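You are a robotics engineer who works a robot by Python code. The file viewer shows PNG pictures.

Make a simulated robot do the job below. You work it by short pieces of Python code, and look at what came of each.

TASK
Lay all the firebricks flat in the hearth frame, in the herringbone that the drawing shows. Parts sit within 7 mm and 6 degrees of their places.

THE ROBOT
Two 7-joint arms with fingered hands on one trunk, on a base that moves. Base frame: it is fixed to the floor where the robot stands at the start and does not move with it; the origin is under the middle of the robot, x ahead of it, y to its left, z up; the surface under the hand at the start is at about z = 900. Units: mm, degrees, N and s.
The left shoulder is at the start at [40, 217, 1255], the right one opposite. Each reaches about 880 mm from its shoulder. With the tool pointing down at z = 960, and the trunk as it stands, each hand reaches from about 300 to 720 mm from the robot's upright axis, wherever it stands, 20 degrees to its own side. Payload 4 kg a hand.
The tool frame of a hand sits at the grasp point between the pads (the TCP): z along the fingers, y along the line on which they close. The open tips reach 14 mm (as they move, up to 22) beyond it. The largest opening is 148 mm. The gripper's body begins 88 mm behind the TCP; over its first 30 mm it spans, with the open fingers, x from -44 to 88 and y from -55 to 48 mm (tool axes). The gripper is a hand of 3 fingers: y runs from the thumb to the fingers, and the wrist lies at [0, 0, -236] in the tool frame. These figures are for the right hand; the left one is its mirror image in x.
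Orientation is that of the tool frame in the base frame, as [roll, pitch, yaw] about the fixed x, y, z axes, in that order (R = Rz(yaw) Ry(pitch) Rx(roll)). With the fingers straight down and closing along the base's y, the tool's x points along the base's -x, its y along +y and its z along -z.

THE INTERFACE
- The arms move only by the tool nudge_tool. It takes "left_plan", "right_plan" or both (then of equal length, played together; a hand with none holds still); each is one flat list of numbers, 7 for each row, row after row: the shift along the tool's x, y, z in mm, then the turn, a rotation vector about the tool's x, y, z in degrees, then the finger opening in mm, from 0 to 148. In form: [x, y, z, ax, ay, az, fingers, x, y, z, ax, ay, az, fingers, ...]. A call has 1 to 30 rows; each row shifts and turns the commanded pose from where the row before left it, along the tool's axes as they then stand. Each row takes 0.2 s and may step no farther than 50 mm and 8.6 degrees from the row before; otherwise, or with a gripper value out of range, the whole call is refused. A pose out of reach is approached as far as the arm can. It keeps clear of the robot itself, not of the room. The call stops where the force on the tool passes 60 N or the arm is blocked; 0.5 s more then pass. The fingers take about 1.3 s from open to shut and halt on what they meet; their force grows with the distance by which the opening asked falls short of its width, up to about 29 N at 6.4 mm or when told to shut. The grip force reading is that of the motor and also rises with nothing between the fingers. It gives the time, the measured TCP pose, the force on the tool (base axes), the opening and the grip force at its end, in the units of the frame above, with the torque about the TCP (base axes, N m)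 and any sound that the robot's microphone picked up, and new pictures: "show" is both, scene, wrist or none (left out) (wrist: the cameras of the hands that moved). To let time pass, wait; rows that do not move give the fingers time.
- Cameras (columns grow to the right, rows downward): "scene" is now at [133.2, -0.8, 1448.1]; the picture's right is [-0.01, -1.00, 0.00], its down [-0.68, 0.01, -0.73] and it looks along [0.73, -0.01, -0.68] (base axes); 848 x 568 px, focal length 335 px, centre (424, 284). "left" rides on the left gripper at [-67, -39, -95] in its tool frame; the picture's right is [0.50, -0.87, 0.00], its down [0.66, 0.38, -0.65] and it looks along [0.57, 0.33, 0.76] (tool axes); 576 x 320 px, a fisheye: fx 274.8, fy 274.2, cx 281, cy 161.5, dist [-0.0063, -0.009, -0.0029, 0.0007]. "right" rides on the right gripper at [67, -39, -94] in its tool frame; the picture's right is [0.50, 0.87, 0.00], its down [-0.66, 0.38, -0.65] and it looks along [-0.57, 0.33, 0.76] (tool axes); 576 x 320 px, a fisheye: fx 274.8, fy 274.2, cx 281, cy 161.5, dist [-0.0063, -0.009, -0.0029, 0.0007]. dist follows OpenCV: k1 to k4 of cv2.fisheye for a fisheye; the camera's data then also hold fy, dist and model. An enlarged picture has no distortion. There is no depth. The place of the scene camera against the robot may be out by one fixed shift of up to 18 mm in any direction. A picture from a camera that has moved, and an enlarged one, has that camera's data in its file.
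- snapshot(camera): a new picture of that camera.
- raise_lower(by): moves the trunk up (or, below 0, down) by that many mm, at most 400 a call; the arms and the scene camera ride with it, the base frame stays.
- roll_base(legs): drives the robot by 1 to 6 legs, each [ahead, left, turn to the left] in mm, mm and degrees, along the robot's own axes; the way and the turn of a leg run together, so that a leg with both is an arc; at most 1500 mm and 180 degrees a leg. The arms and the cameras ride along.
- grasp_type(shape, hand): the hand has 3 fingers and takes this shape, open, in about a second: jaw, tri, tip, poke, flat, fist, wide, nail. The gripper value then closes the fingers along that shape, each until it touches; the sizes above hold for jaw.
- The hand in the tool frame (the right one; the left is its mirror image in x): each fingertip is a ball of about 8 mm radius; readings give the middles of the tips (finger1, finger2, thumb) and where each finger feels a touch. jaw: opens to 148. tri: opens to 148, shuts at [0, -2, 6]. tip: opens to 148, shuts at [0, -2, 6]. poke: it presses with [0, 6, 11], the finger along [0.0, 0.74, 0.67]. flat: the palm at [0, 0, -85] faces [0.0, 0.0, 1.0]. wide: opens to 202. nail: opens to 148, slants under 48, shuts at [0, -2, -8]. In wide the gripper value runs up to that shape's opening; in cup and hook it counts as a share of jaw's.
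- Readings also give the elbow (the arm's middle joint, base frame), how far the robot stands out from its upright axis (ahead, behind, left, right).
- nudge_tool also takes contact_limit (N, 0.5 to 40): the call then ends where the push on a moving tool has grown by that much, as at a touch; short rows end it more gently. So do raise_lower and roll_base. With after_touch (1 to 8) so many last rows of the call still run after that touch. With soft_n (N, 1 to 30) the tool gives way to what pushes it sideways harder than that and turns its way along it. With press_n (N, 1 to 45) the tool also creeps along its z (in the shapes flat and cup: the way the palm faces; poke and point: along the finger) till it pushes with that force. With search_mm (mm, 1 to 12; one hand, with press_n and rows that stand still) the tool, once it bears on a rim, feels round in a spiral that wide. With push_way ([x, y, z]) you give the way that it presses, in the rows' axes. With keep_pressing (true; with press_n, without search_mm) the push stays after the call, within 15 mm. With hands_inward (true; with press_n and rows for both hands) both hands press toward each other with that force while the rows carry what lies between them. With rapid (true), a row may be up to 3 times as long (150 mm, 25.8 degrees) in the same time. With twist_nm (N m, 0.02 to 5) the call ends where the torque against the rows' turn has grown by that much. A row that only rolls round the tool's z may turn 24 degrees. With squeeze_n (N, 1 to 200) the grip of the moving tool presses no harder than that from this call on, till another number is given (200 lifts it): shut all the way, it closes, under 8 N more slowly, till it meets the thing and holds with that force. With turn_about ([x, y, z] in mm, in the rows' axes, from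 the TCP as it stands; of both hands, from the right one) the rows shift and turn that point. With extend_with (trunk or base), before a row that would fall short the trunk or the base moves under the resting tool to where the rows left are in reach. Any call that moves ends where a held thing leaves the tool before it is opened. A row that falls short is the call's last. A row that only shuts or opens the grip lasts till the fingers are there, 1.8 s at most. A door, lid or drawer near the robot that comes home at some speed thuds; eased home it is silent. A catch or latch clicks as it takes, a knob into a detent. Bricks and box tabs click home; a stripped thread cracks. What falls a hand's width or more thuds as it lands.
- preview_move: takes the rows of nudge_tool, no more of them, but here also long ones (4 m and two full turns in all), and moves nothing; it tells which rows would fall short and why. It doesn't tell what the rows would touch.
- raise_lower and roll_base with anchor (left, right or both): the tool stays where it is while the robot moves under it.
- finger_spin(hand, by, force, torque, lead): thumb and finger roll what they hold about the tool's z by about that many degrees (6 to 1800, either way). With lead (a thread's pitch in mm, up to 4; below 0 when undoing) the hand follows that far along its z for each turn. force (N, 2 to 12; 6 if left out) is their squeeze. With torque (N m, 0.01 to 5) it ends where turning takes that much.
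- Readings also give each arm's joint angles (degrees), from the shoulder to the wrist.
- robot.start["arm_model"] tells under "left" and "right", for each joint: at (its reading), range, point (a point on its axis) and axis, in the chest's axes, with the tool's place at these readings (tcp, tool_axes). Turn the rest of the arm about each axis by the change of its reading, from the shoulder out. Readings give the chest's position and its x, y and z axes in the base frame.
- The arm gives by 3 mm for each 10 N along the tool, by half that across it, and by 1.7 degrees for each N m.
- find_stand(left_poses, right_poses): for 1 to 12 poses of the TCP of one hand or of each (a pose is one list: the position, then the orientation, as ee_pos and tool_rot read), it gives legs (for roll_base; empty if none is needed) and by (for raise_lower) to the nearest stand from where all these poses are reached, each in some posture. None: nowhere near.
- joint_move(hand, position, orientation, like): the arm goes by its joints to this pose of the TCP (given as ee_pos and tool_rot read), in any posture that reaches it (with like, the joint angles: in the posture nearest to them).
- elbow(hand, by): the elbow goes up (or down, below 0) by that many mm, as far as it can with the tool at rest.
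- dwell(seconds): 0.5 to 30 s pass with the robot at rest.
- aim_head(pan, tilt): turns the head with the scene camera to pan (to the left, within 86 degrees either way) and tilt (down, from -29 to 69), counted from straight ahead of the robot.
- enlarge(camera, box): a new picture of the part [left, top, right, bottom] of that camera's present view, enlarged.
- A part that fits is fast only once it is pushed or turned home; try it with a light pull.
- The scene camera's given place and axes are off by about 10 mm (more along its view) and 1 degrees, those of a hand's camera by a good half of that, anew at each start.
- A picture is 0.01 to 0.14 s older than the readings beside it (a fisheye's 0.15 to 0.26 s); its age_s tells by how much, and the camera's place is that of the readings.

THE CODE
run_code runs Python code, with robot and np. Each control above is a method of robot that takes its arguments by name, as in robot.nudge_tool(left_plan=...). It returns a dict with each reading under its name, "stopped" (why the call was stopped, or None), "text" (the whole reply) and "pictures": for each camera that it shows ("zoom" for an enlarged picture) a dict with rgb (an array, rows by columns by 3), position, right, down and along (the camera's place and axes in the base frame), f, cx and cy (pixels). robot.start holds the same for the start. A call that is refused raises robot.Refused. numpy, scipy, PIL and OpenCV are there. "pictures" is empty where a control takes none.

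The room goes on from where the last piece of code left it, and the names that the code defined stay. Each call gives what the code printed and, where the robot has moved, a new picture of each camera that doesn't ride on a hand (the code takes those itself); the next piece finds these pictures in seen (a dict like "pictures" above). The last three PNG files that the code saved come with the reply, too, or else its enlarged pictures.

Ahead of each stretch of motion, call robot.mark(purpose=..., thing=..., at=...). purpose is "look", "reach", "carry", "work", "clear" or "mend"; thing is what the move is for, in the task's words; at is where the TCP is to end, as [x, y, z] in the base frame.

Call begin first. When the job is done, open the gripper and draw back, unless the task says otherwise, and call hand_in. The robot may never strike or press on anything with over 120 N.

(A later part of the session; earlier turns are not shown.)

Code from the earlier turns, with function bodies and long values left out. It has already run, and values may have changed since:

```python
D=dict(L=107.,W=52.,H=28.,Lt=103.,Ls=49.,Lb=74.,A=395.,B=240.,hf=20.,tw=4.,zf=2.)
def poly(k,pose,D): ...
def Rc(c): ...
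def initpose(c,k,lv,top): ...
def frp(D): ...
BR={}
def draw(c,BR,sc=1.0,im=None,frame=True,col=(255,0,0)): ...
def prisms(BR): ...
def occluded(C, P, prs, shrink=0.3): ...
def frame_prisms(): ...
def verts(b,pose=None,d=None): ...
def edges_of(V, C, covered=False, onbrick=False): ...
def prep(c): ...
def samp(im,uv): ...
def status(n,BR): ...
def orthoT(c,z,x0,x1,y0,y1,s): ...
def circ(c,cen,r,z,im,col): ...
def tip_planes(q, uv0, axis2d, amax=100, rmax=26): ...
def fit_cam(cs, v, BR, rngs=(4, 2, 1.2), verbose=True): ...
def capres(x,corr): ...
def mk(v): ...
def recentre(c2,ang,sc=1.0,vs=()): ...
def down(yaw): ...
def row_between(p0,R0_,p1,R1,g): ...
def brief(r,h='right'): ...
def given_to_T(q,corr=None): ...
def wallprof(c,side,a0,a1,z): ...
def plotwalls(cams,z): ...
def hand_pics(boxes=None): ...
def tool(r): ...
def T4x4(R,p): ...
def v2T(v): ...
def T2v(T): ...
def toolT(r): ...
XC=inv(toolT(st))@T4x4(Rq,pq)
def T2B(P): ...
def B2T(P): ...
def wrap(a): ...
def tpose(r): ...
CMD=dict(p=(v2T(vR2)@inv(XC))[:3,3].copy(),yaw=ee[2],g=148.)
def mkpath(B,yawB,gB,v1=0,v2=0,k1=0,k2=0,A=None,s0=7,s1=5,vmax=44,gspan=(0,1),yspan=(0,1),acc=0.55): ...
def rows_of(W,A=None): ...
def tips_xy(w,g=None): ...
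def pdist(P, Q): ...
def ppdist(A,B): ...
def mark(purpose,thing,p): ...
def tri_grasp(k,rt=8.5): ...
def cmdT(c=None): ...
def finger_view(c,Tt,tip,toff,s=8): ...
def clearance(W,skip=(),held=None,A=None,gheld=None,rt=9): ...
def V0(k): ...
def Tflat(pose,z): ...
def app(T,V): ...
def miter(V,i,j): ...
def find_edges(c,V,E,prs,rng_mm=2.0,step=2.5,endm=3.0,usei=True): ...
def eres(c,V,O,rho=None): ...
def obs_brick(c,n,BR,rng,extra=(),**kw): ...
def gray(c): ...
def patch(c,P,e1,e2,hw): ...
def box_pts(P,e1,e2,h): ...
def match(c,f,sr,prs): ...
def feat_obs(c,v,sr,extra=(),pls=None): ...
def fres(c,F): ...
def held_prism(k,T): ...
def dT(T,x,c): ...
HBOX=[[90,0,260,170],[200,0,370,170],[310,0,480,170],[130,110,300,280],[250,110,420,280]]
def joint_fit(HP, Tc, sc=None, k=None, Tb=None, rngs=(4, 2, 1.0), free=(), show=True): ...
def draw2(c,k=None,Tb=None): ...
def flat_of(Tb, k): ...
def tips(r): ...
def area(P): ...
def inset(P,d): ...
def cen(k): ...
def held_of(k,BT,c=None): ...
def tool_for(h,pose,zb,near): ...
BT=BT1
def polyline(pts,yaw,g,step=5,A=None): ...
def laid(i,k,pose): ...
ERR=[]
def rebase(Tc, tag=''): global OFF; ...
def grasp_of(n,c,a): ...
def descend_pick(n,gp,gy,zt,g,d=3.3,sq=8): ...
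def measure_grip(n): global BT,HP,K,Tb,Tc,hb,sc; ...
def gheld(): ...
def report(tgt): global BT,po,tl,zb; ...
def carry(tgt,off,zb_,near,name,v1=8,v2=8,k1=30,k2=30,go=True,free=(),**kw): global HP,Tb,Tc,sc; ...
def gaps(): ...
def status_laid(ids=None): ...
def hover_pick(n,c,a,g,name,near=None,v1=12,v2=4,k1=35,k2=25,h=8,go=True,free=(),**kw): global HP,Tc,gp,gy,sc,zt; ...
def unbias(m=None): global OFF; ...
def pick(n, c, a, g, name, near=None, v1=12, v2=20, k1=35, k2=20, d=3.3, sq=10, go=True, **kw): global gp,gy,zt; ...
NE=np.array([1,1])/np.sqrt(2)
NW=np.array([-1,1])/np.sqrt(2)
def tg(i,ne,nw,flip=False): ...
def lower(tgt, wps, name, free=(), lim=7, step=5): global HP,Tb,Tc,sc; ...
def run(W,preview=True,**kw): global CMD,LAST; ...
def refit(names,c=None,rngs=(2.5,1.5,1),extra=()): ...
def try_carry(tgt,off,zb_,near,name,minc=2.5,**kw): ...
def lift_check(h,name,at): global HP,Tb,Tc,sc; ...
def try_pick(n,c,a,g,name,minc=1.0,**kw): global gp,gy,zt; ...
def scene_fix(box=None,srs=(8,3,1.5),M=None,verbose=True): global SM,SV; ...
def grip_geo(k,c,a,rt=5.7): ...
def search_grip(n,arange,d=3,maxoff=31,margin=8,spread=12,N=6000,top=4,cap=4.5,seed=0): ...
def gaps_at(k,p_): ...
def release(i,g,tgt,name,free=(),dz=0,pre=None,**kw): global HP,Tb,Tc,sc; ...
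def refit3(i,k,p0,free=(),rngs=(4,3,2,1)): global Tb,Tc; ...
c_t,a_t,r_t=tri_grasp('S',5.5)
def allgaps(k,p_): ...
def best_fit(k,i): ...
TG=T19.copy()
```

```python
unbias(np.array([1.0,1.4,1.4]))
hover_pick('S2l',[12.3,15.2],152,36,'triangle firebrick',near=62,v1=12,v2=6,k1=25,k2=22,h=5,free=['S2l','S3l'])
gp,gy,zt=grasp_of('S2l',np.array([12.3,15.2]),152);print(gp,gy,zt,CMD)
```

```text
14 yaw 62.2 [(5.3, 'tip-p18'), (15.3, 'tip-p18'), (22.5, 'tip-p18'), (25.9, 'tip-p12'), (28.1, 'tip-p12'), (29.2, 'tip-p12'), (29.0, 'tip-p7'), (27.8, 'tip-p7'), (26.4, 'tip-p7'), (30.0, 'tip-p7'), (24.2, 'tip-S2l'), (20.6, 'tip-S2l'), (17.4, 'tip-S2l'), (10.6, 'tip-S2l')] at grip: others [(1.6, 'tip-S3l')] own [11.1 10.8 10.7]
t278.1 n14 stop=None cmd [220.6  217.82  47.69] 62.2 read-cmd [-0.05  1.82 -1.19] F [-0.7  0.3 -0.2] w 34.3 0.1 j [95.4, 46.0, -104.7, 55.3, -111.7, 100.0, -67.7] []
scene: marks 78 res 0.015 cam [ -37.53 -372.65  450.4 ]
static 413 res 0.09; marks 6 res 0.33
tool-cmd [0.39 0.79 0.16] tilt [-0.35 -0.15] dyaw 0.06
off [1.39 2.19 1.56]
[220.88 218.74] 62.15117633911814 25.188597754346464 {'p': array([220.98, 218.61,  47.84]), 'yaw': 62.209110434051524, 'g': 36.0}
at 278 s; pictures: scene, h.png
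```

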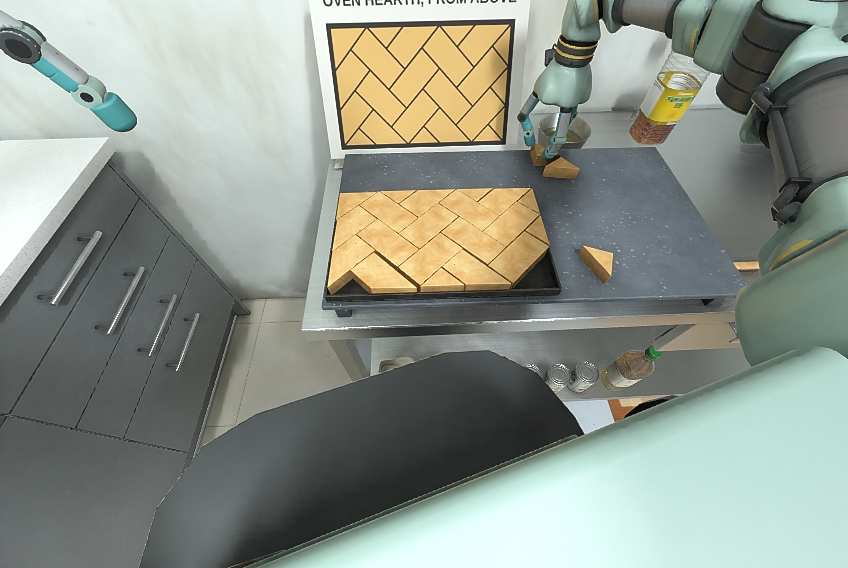

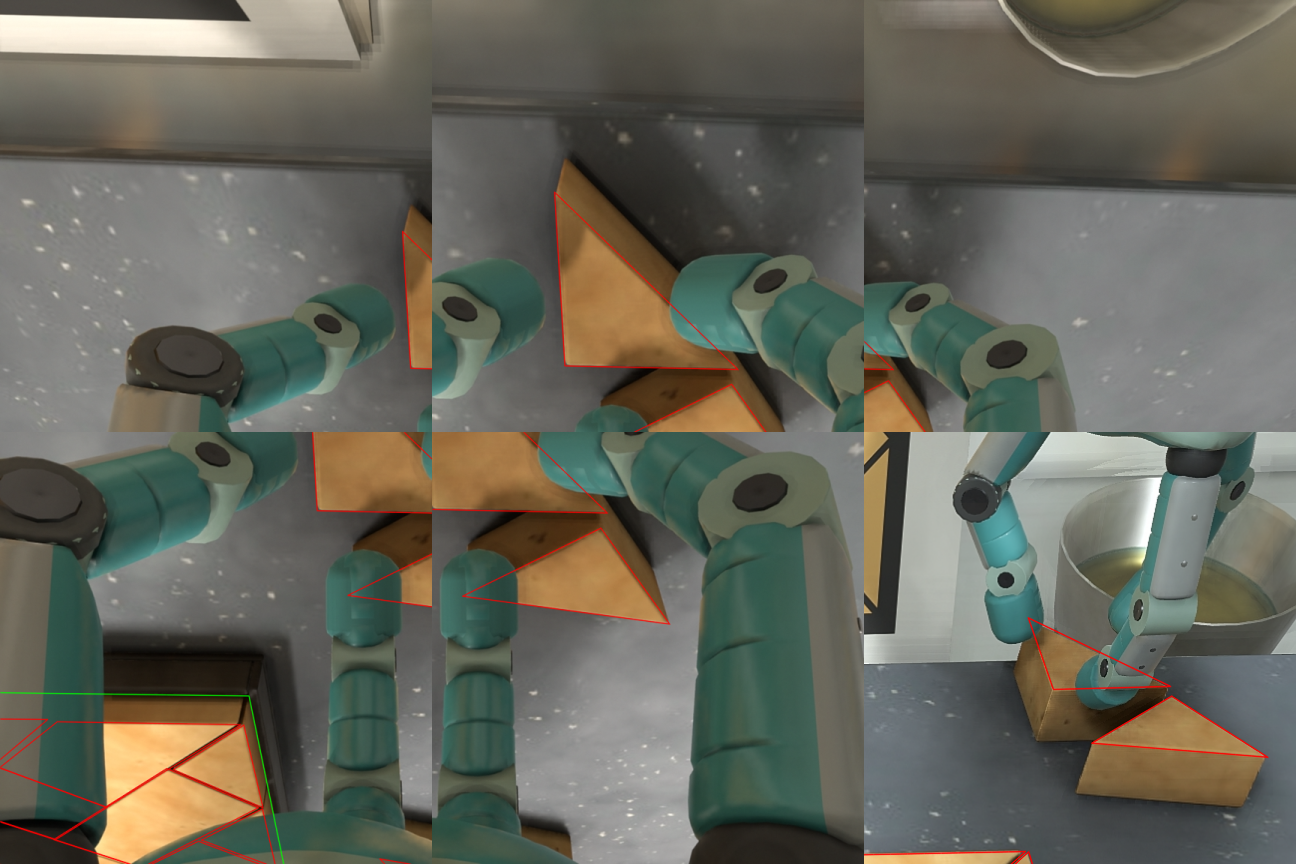

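```python
r=descend_pick('S2l',gp+[-0.2,0.2],gy,zt,36,d=1.9,sq=7);measure_grip('S2l')
```

```text
2 (3.2, 'tip-S3l')
t278.9 n2 stop=None cmd [220.68 218.94  29.29] 62.2 read-cmd [-0.18  1.21 -2.09] F [-0.7  1.   1. ] w 34.3 0.0 j [93.1, 45.7, -104.1, 54.7, -111.3, 97.9, -66.9] []
t280.0 n1 stop=None cmd [220.68 218.94  29.29] 62.2 read-cmd [-0.21  1.31 -2.29] F [-1.2 -0.3 -0.5] w 25.4 5.2 j [93.0, 45.7, -104.1, 54.7, -111.3, 97.8, -66.9] []
tips r [20.59 20.71 19.4 ] [[17.4, 11.0, 5.7], [-18.4, 9.5, 5.3], [0.0, -19.4, 6.2]] touch [[13.2, 9.0, 6.1], [-13.5, 8.1, 5.4], [2.4, -14.5, 6.4]]
scene: marks 78 res 0.014 cam [ -37.45 -372.48  450.37]
static 164 res 0.14; marks 0; held: hand 180 res 0.07 scene 71 res 0.06
tool-cmd [-0.56 -0.41 -0.88] tilt [-0.12 -0.54] dyaw 0.19
brick moved [ 0.36 -1.25] -3.12 z -0.46 tilt [ 0.04 -0.53] depth 2.32
off [0.82 1.78 0.68]
at 280 s; pictures: scene, h.png
```

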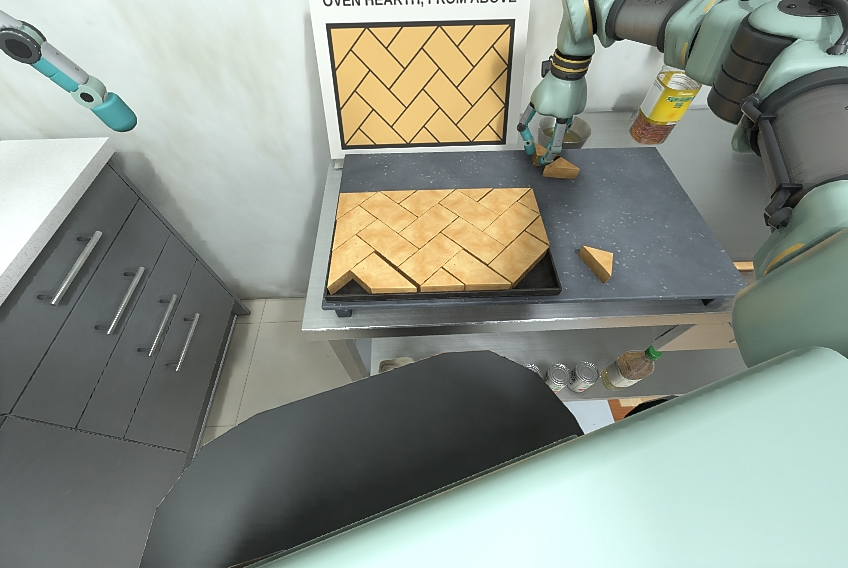

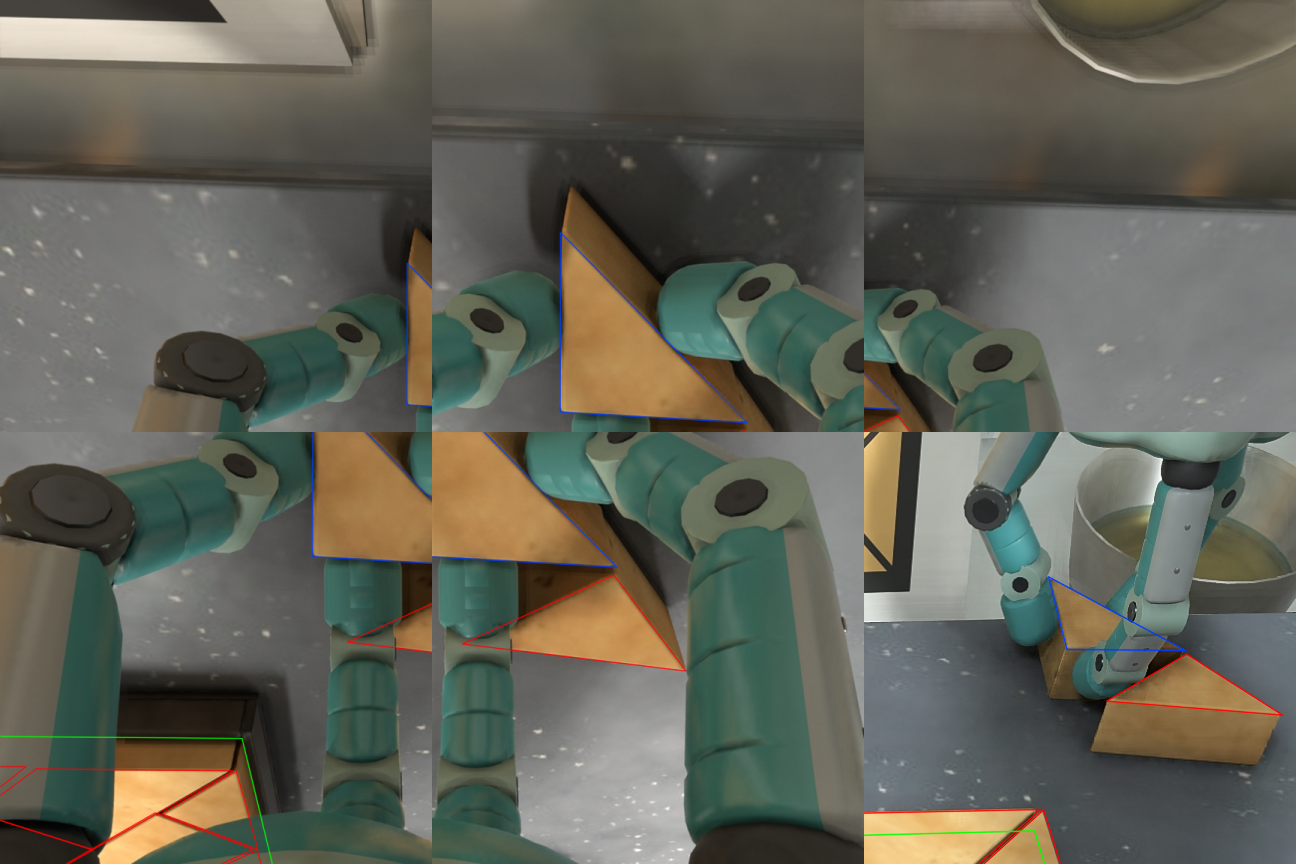

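```python
refit(['p21','p14','p19','p20']);status_laid([21,14,19,20])
for ne,nw in[(0,0),(1.6,3.0),(2,3.4)]: print(ne,nw,(ne*NE+nw*NW).round(1),gaps_at('S',tg(23,ne,nw)))
TG=tg(23,1.7,3.2);o1=np.array([-0.8,-4.2])
unbias(np.array([1.4,1.0,2.2]))
h=held_of(K,BT);P,y=tool_for(h,TG+np.r_[o1,0],35.5,17)
A1=dict(CMD,p=CMD['p']+[-0.8,2.2,7])
W=[A1]+mkpath(P,y,0,A=A1,v1=24,v2=8,k1=30,k2=30,s0=12,yspan=(0.05,0.92));print(y,clearance(W,held=h,gheld=gheld()))
mark('carry','triangle firebrick',P);r=run(W);tips(r)
sc=scene_fix();HP=hand_pics(HBOX)
Tc,Tb=joint_fit(HP,cmdT()@XC,sc,K,cmdT()@BT,rngs=(5,3,2,1),free=['p21']);report(TG);rebase(Tc,'hoverplace');gaps();status_laid([21])
```

```text
p21 244 res 0.06 moved [-0. -0.] 0.04
p14 94 res 0.04 moved [0.03 0.1 ] 0.0
p19 107 res 0.03 moved [-0.15 -0.24] 0.25
p20 135 res 0.03 moved [ 0.07 -0.03] 0.04
   p14 off [0.25 2.08] -0.02
   p21 off [-1.21  2.03] -0.85
   p20 off [-2.31  2.44] -0.58
   p19 off [-2.47  1.93] 0.04
0 0 [0. 0.] {'p14': 5.47, 'p21': 3.05, 'R': 0.71, 'F': 1.7}
1.6 3.0 [-1.   3.3] {'p14': 2.53, 'p21': 0.04, 'R': 1.7, 'F': 4.95}
2 3.4 [-1.   3.8] {'p14': 2.05, 'p21': -0.36, 'R': 1.7, 'F': 5.52}
20.317874810146748 [(2.7, 'brick-S3l'), (4.1, 'brick-S3l'), (4.8, 'brick-S3l'), (19.3, 'brick-S3l'), (26.6, 'brick-S3l'), (29.1, 'brick-p8'), (30.2, 'brick-p8'), (31.5, 'brick-p13'), (30.3, 'brick-p14'), (27.5, 'brick-p14'), (22.9, 'brick-p14'), (14.5, 'brick-p21'), (6.6, 'brick-p21')]
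t283.2 n13 stop=None cmd [159.61 -68.13  64.36] 20.3 read-cmd [ 1.06  1.19 -1.06] F [-0.1  0.3 -1.3] w 25.2 7.0 j [97.6, 69.2, -97.5, 135.3, -122.1, 106.5, 28.7] []
tips r [20.59 20.71 19.4 ] [[17.4, 11.0, 5.7], [-18.4, 9.5, 5.3], [0.0, -19.4, 6.2]] touch [[12.9, 9.2, 5.5], [-12.8, 8.2, 4.9], [2.4, -13.8, 6.2]]
scene: marks 54 res 0.015 cam [ -37.14 -373.77  449.03]
static 384 res 0.06; marks 9 res 0.06; held: hand 182 res 0.06 scene 75 res 0.04
tool-cmd [-0.35 -0.5   1.83] tilt [ 0.06 -0.02] dyaw 0.14
brick-target [-1.1 -4.7] -0.65 bottom 37.31 tilt [0.94 0.21] slip [0.03 0.02 0.03] tcp z 66.2
off [1.05 0.5  4.03]
gaps {'p21': 2.69, 'R': 2.49, 'F': 0.34}
   p21 off [-1.19  1.99] -0.92
at 283 s; pictures: scene, h.png
```

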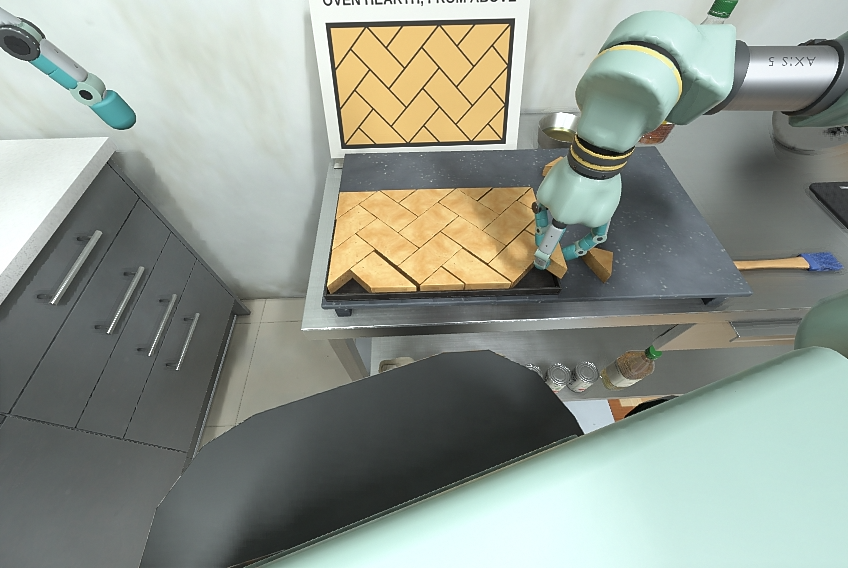

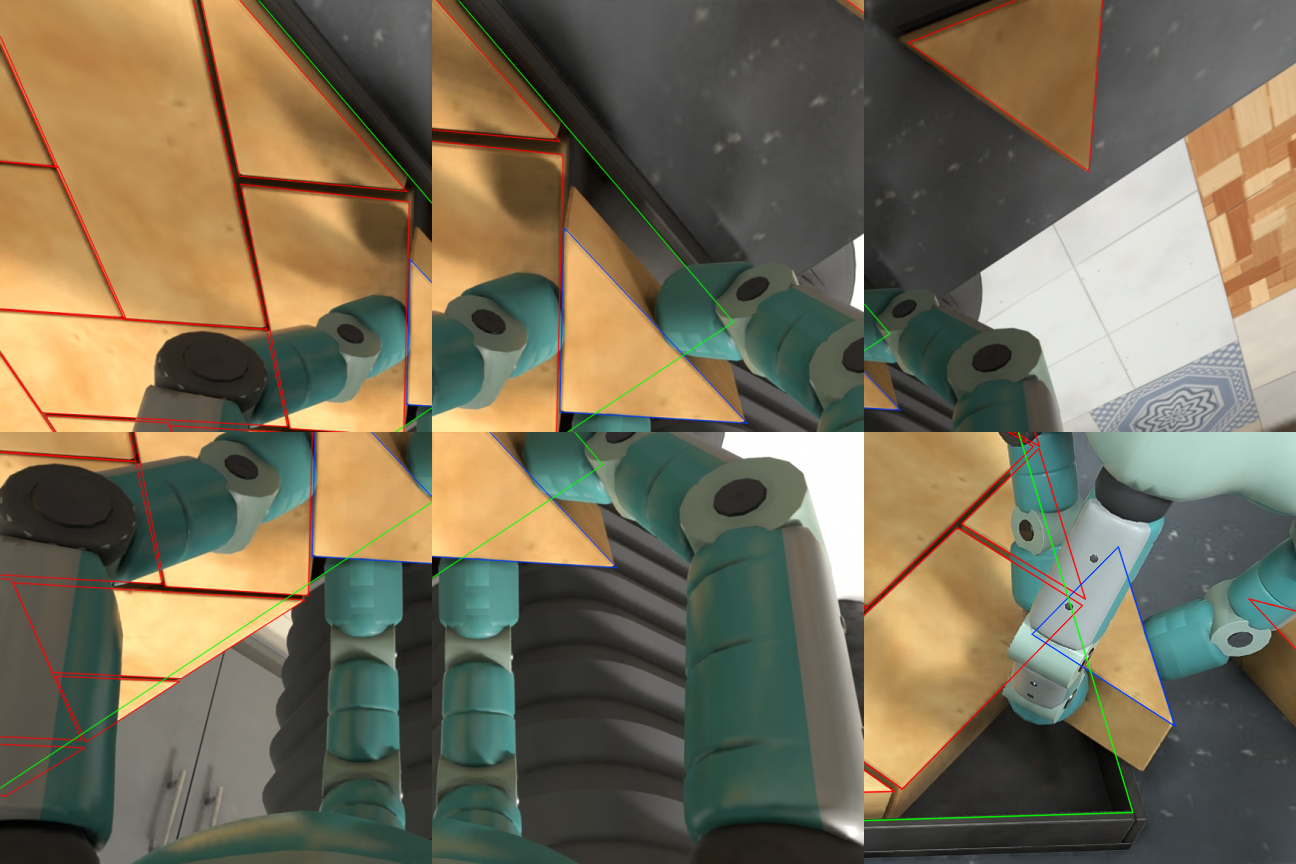

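```python
lower(TG,[([-0.4,-4.5],62),([-0.4,-4.2],55),([-0.4,-1.2],50.5),([-0.4,0.2],48)],'triangle firebrick',free=['p21'],lim=5)
```

```text
t285.1 n6 stop=None cmd [159.92 -63.77  48.  ] 21.0 read-cmd [ 3.26  1.67 -2.3 ] F [ 1.6 -1.   1.2] w 25.4 7.5 j [94.8, 69.0, -98.5, 134.1, -123.9, 103.9, 28.5] []
tips r [20.59 20.71 18.  ] [[17.4, 11.0, 5.7], [-18.4, 9.5, 5.3], [-0.4, -18.0, 5.1]] touch [[13.5, 9.1, 5.9], [-12.9, 7.6, 5.0], [1.9, -13.2, 5.9]]
scene: marks 54 res 0.015 cam [ -37.08 -374.03  449.1 ]
static 362 res 0.06; marks 7 res 0.03; held: hand 178 res 0.05 scene 73 res 0.03
tool-cmd [-0.07 -0.03 -1.42] tilt [ 0.   -0.14] dyaw 0.07
brick-target [-0.22  0.13] -0.57 bottom 18.04 tilt [0.45 0.46] slip [ 0.26  0.09 -0.35] tcp z 46.58
off [0.98 0.47 2.61]
gaps {'p14': 2.3, 'p21': 0.05, 'R': 1.65, 'F': 5.18}
   p21 off [-1.29  2.08] -0.78
at 285 s; pictures: scene, h.png
```

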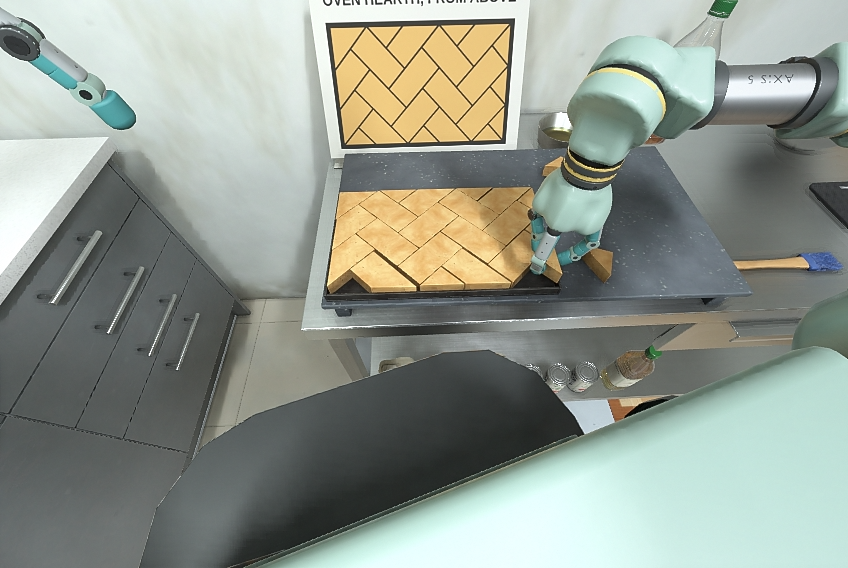

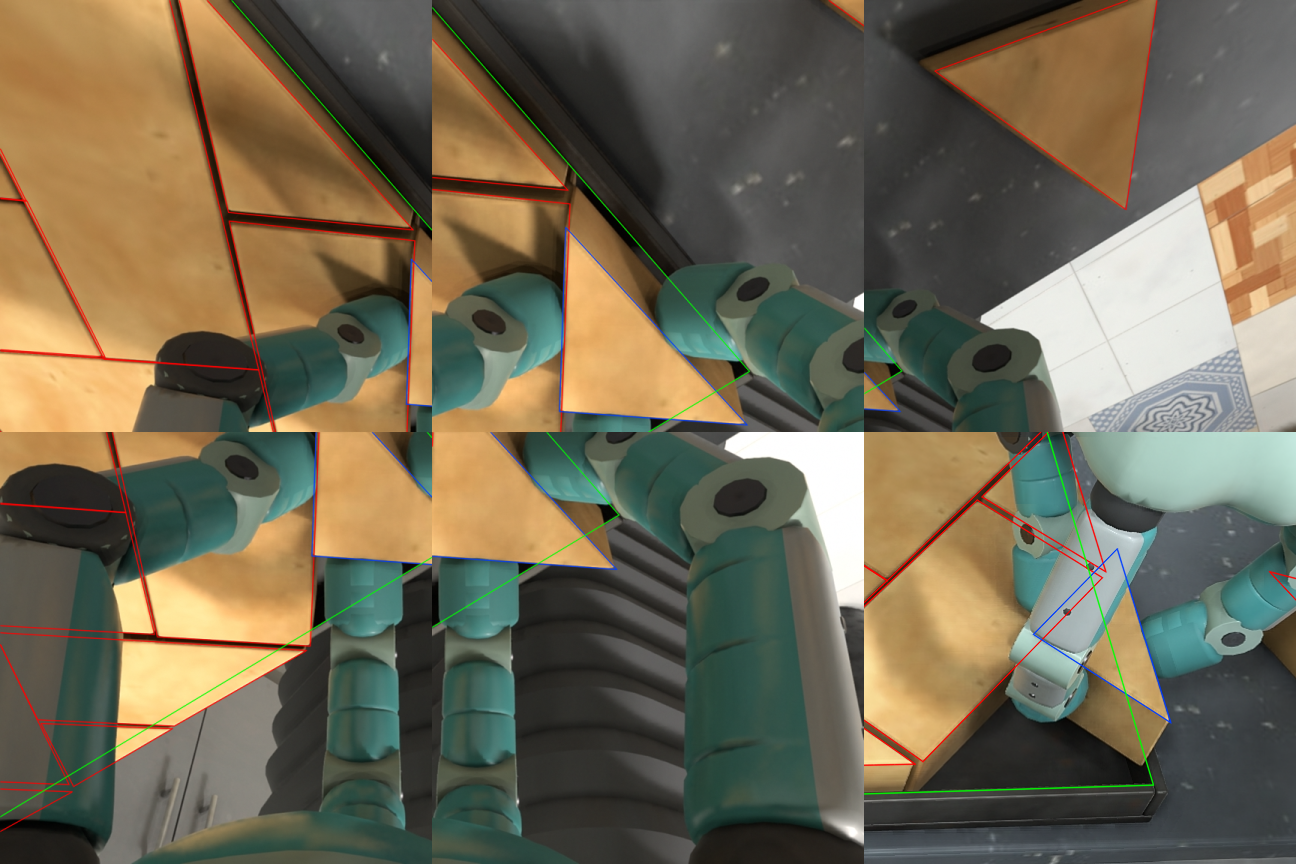

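```python
release(23,35,TG,'triangle firebrick',free=['p21'])
```

```text
t286.3 n1 stop=None cmd [159.85 -63.8   46.58] 21.0 read-cmd [ 1.41  2.16 -0.98] F [ 0.8 -0.2  0.3] w 34.6 0.0 j [94.9, 69.1, -98.4, 134.1, -123.9, 104.0, 28.3] []
tips r [24.85 24.85 24.3 ] [[21.3, 12.8, 6.1], [-20.8, 13.6, 6.1], [0.1, -24.3, 5.9]] touch None
scene: marks 53 res 0.014 cam [ -37.24 -373.89  449.06]
static 397 res 0.06; marks 7 res 0.06; held: hand 130 res 0.03 scene 71 res 0.05
tool-cmd [0.12 0.5  0.65] tilt [-0.   -0.15] dyaw 0.09
fell 13.9 shift [ 1.16 -0.93] -0.43 z 4.1 tilt [-0.98 -0.27]
off [1.09 0.97 3.26]
   p21 off [-1.26  2.13] -0.77
   p23 off [-0.11  2.67] -1.0
at 286 s; pictures: scene, h.png
```

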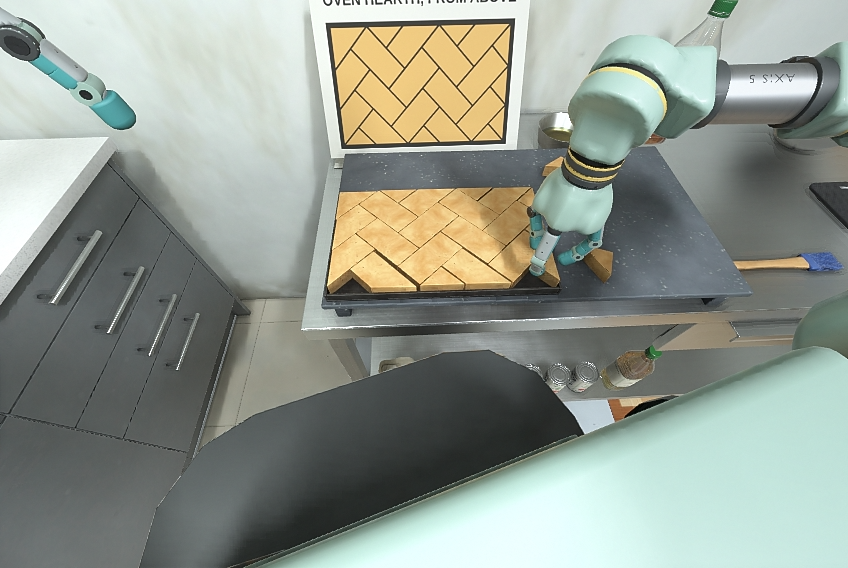

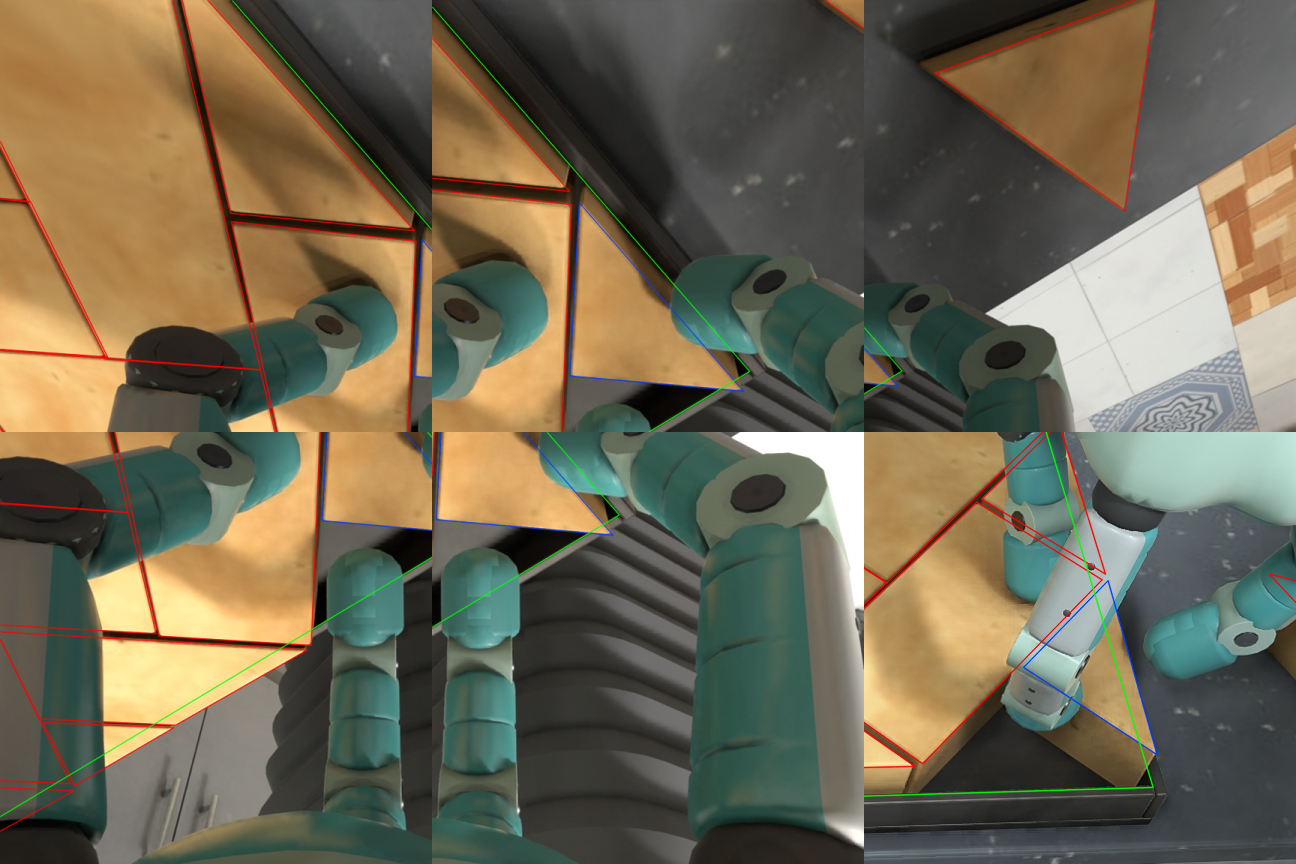

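```python
OFFM=np.array([1.8,1.0,3.3])
print(try_pick('S4l',c_t,-75,42,'triangle firebrick',near=-7,k1=16,k2=20,v1=12,v2=26,d=1.8,sq=7))
```

```text
9 yaw -7.1 [(6.2, 'tip-p21'), (16.0, 'tip-p21'), (23.8, 'tip-p21'), (26.3, 'tip-p23'), (27.9, 'tip-S4l'), (22.7, 'tip-S4l'), (11.2, 'tip-S4l'), (5.8, 'tip-S4l'), (5.4, 'tip-S4l')] at grip: others [(35.5, 'tip-p23')] own [14.4 14.7 14.4]
t288.7 n9 stop=None cmd [258.06 -55.57  29.39] -7.1 read-cmd [ 1.7   2.01 -1.89] F [0.4 0.4 0.6] w 41.3 0.1 j [91.6, 84.9, -98.2, 129.3, -125.9, 102.2, 36.7] []
t289.9 n1 stop=None cmd [258.06 -55.57  29.39] -7.1 read-cmd [ 1.64  2.21 -2.09] F [-0.3  0.5  0. ] w 26.3 5.3 j [91.6, 84.9, -98.2, 129.3, -125.9, 102.2, 36.7] []
tips r [19.1  21.61 19.4 ] [[16.9, 8.9, 5.4], [-17.9, 12.1, 5.3], [0.2, -19.4, 5.5]] touch [[11.4, 7.9, 4.8], [-12.4, 8.1, 4.4], [-1.7, -13.8, 5.1]]
scene: marks 64 res 0.015 cam [ -36.7  -374.22  449.07]
static 125 res 0.07; marks 11 res 0.10; held: hand 202 res 0.05 scene 93 res 0.05
tool-cmd [ 0.59 -0.27 -0.39] tilt [ 0.13 -0.33] dyaw 0.53
brick moved [-1.13 -1.28] -0.63 z 0.47 tilt [-1.02 -0.25] depth 2.66
off [2.39 0.73 2.91]
True
at 290 s; pictures: scene, h.png
```

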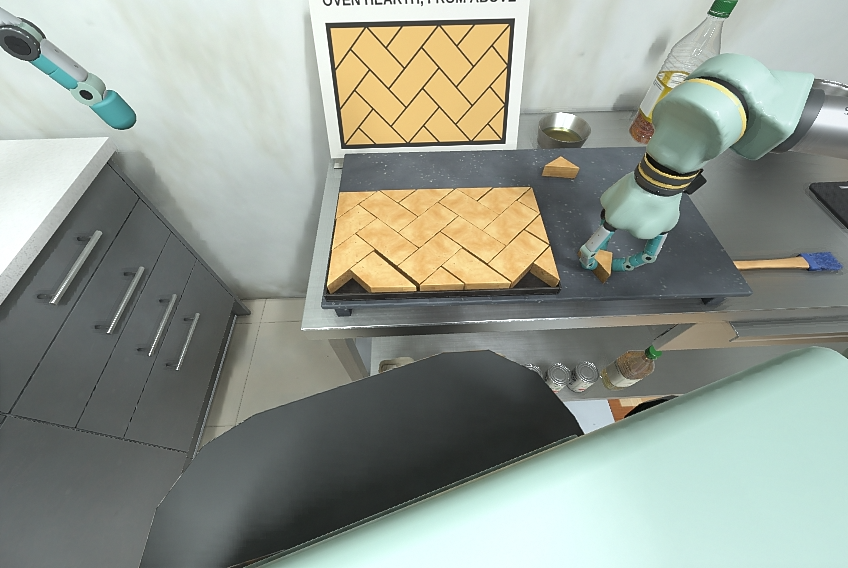

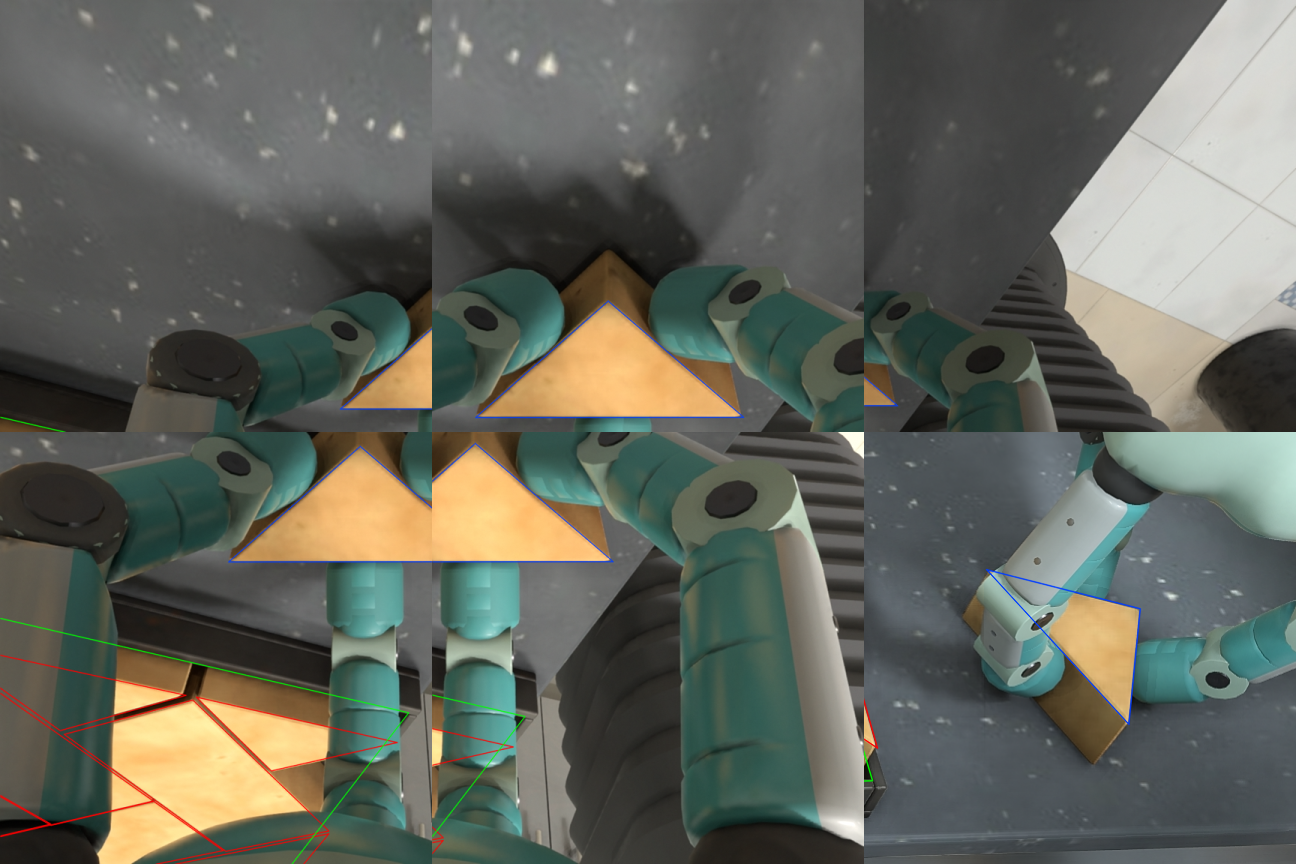

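```python
refit(['p21','p23','p20','S3l']);status_laid([21,23,20])
TG=best_fit('S',22)
unbias(np.array([1.2,0.8,3.2]))
print(try_carry(TG,np.array([0,-1.5]),35.5,60,'triangle firebrick',v1=34,v2=8,k1=22,k2=16,free=['p21','p23']))
```

```text
p21 206 res 0.04 moved [0.04 0.07] -0.03
p23 137 res 0.04 moved [-0.09 -0.09] -0.13
p20 136 res 0.03 moved [ 0.09 -0.01] 0.13
S3l 158 res 0.1 moved [0.08 0.18] -0.4
   p21 off [-1.22  2.2 ] -0.8
   p20 off [-2.21  2.44] -0.45
   p23 off [-0.2   2.58] -1.13
22 best off [-0.62  1.85] deg -0.7 {'p21': 2.15, 'p20': 4.95, 'p23': 2.15, 'R': 2.73, 'F': 2.15}
13 yaw 60.5 [(43.8, 'tip-fr'), (48.5, 'tip-p23'), (45.2, 'brick-p23'), (32.5, 'brick-p23'), (24.9, 'brick-p23'), (23.0, 'brick-p23'), (23.5, 'brick-p23'), (24.1, 'brick-p23'), (24.3, 'brick-p23'), (23.6, 'brick-p23'), (21.1, 'brick-p23'), (14.3, 'brick-p21'), (7.0, 'brick-p21')]
t293.2 n13 stop=None cmd [140.38 -88.69  64.03] 60.5 read-cmd [ 2.25  1.33 -2.03] F [ 0.4  0.1 -1. ] w 26.3 6.8 j [97.9, 66.3, -99.0, 139.6, -122.1, 104.6, -3.4] []
tips r [19.1  22.04 19.4 ] [[16.9, 8.9, 5.4], [-19.1, 11.0, 5.2], [0.2, -19.4, 5.5]] touch [[11.4, 7.6, 4.7], [-13.1, 8.0, 4.7], [-2.2, -14.1, 5.4]]
scene: marks 52 res 0.013 cam [ -37.08 -373.94  451.24]
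static 294 res 0.04; marks 8 res 0.03; held: hand 194 res 0.06 scene 93 res 0.07
tool-cmd [-0.15 -0.88 -0.84] tilt [-0.21 -0.07] dyaw 0.15
brick-target [-0.49 -2.04] 0.58 bottom 35.77 tilt [-0.07 -1.25] slip [ 0.17 -0.44 -1.1 ] tcp z 63.19
off [ 1.05 -0.08  2.36]
gaps {'p21': 3.04, 'p20': 5.04, 'p23': 3.61, 'R': 3.1, 'F': 0.46}
   p21 off [-1.24  2.09] -0.65
   p23 off [-0.17  2.51] -1.09
True
at 293 s; pictures: scene, h.png
```

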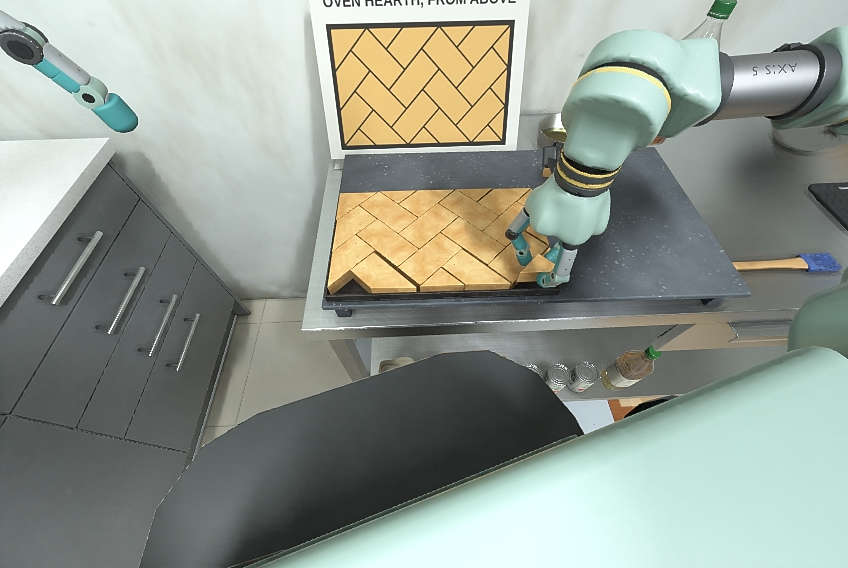

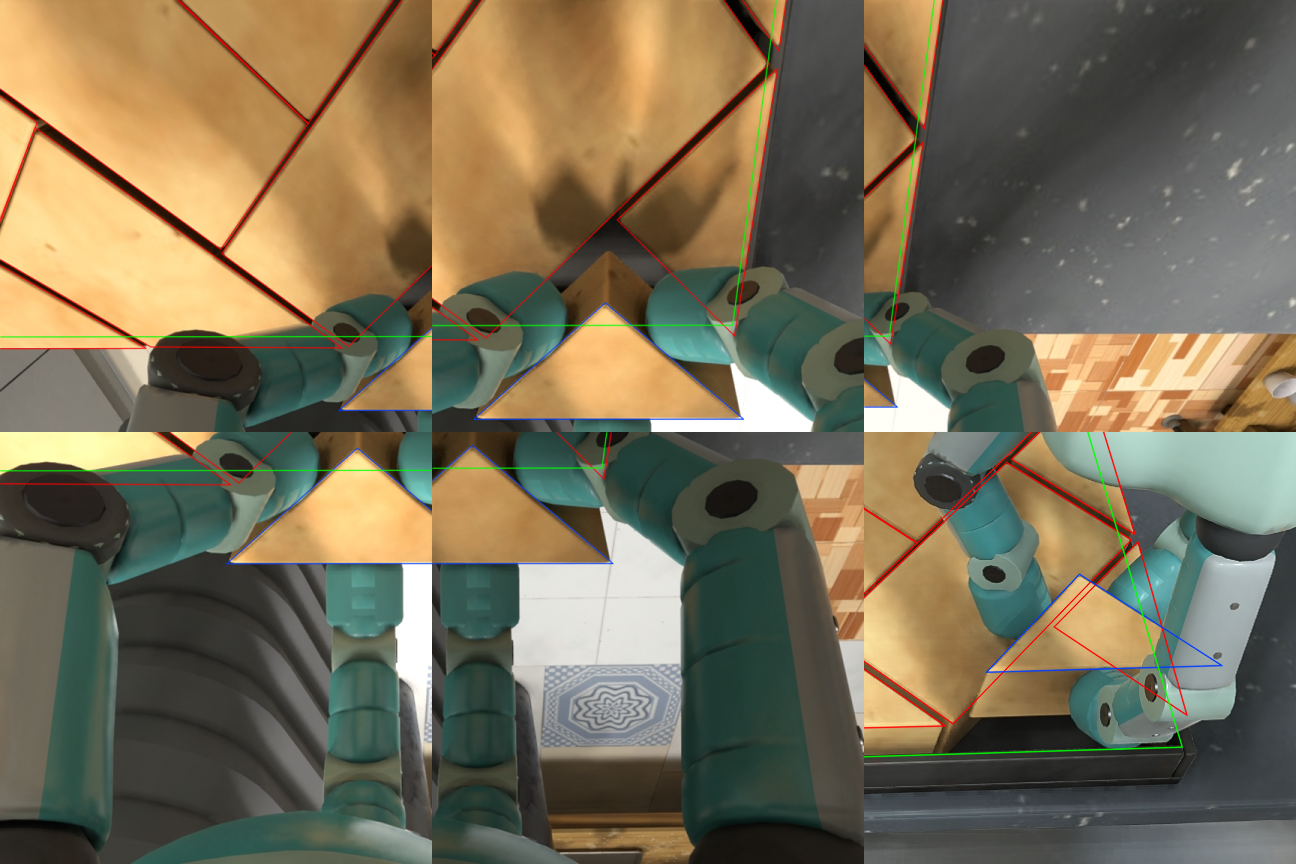

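```python
lower(TG,[([-0.2,-1.4],60),([-0.2,-0.9],53),([-0.2,0.9],47.9)],'triangle firebrick',free=['p21','p23'],lim=5)
```

```text
t294.7 n5 stop=None cmd [140.57 -86.64  47.9 ] 59.9 read-cmd [ 2.    2.91 -0.2 ] F [ 0.2 -0.1 -0.9] w 26.4 6.8 j [95.7, 66.3, -99.8, 138.8, -123.9, 102.9, -2.7] []
tips r [19.1  20.92 19.4 ] [[16.9, 8.9, 5.4], [-17.8, 11.0, 4.7], [0.2, -19.4, 5.5]] touch [[11.1, 7.3, 5.3], [-12.9, 7.6, 5.0], [-2.4, -13.5, 4.7]]
scene: marks 56 res 0.014 cam [ -37.25 -373.84  451.2 ]
static 267 res 0.03; marks 8 res 0.02; held: hand 176 res 0.05 scene 91 res 0.09
tool-cmd [ 0.22 -0.03  1.59] tilt [-0.22 -0.16] dyaw 0.2
brick-target [0.04 0.86] 0.3 bottom 22.22 tilt [ 0.06 -0.64] slip [ 0.02  0.01 -0.15] tcp z 49.49
off [ 1.28 -0.11  3.95]
gaps {'p21': 1.46, 'p20': 5.13, 'p23': 1.34, 'R': 2.63, 'F': 3.19}
   p21 off [-1.25  2.13] -0.5
   p23 off [-0.23  2.49] -1.02
at 295 s; pictures: scene, h.png
```

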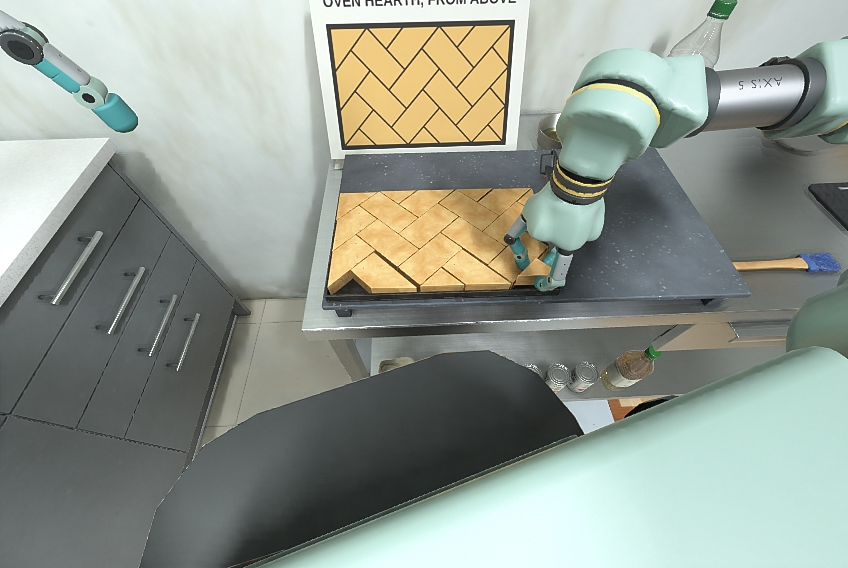

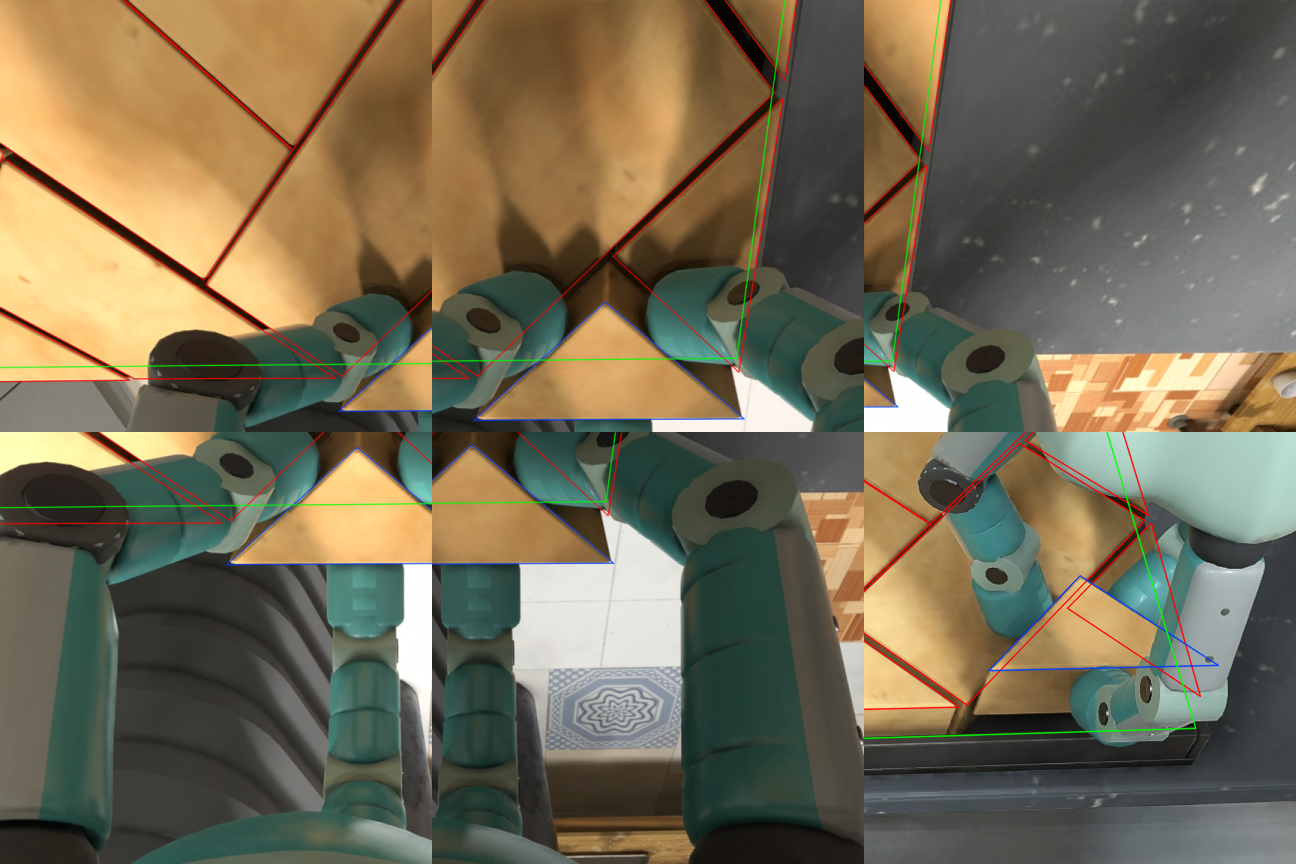

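```python
release(22,36,TG,'triangle firebrick',free=['p21','p23'],pre=np.array([-0.1,0.2,-1.4]))
```

```text
t296.2 n4 stop=None cmd [140.7  -86.46  48.09] 59.9 read-cmd [ 1.8   1.98 -1.79] F [-0.1 -0.3  0.7] w 37.2 0.1 j [95.5, 66.2, -99.9, 138.7, -124.1, 102.7, -2.6] []
tips r [24.91 25.35 25.51] [[22.1, 11.5, 6.6], [-22.0, 12.6, 6.2], [-0.6, -25.5, 5.2]] touch None
scene: marks 56 res 0.013 cam [ -37.34 -373.91  451.24]
static 281 res 0.04; marks 7 res 0.04; held: hand 127 res 0.04 scene 61 res 0.09
tool-cmd [-0.61  0.81 -0.97] tilt [-0.22 -0.2 ] dyaw 0.19
fell 16.8 shift [-0.33  1.03] -0.41 z 4.02 tilt [ 1.06 -2.45]
off [0.66 0.7  2.98]
   p21 off [-1.24  2.14] -0.53
   p23 off [-0.19  2.59] -0.97
   p22 off [-1.28  3.94] -0.81
at 296 s; pictures: scene, h.png
```

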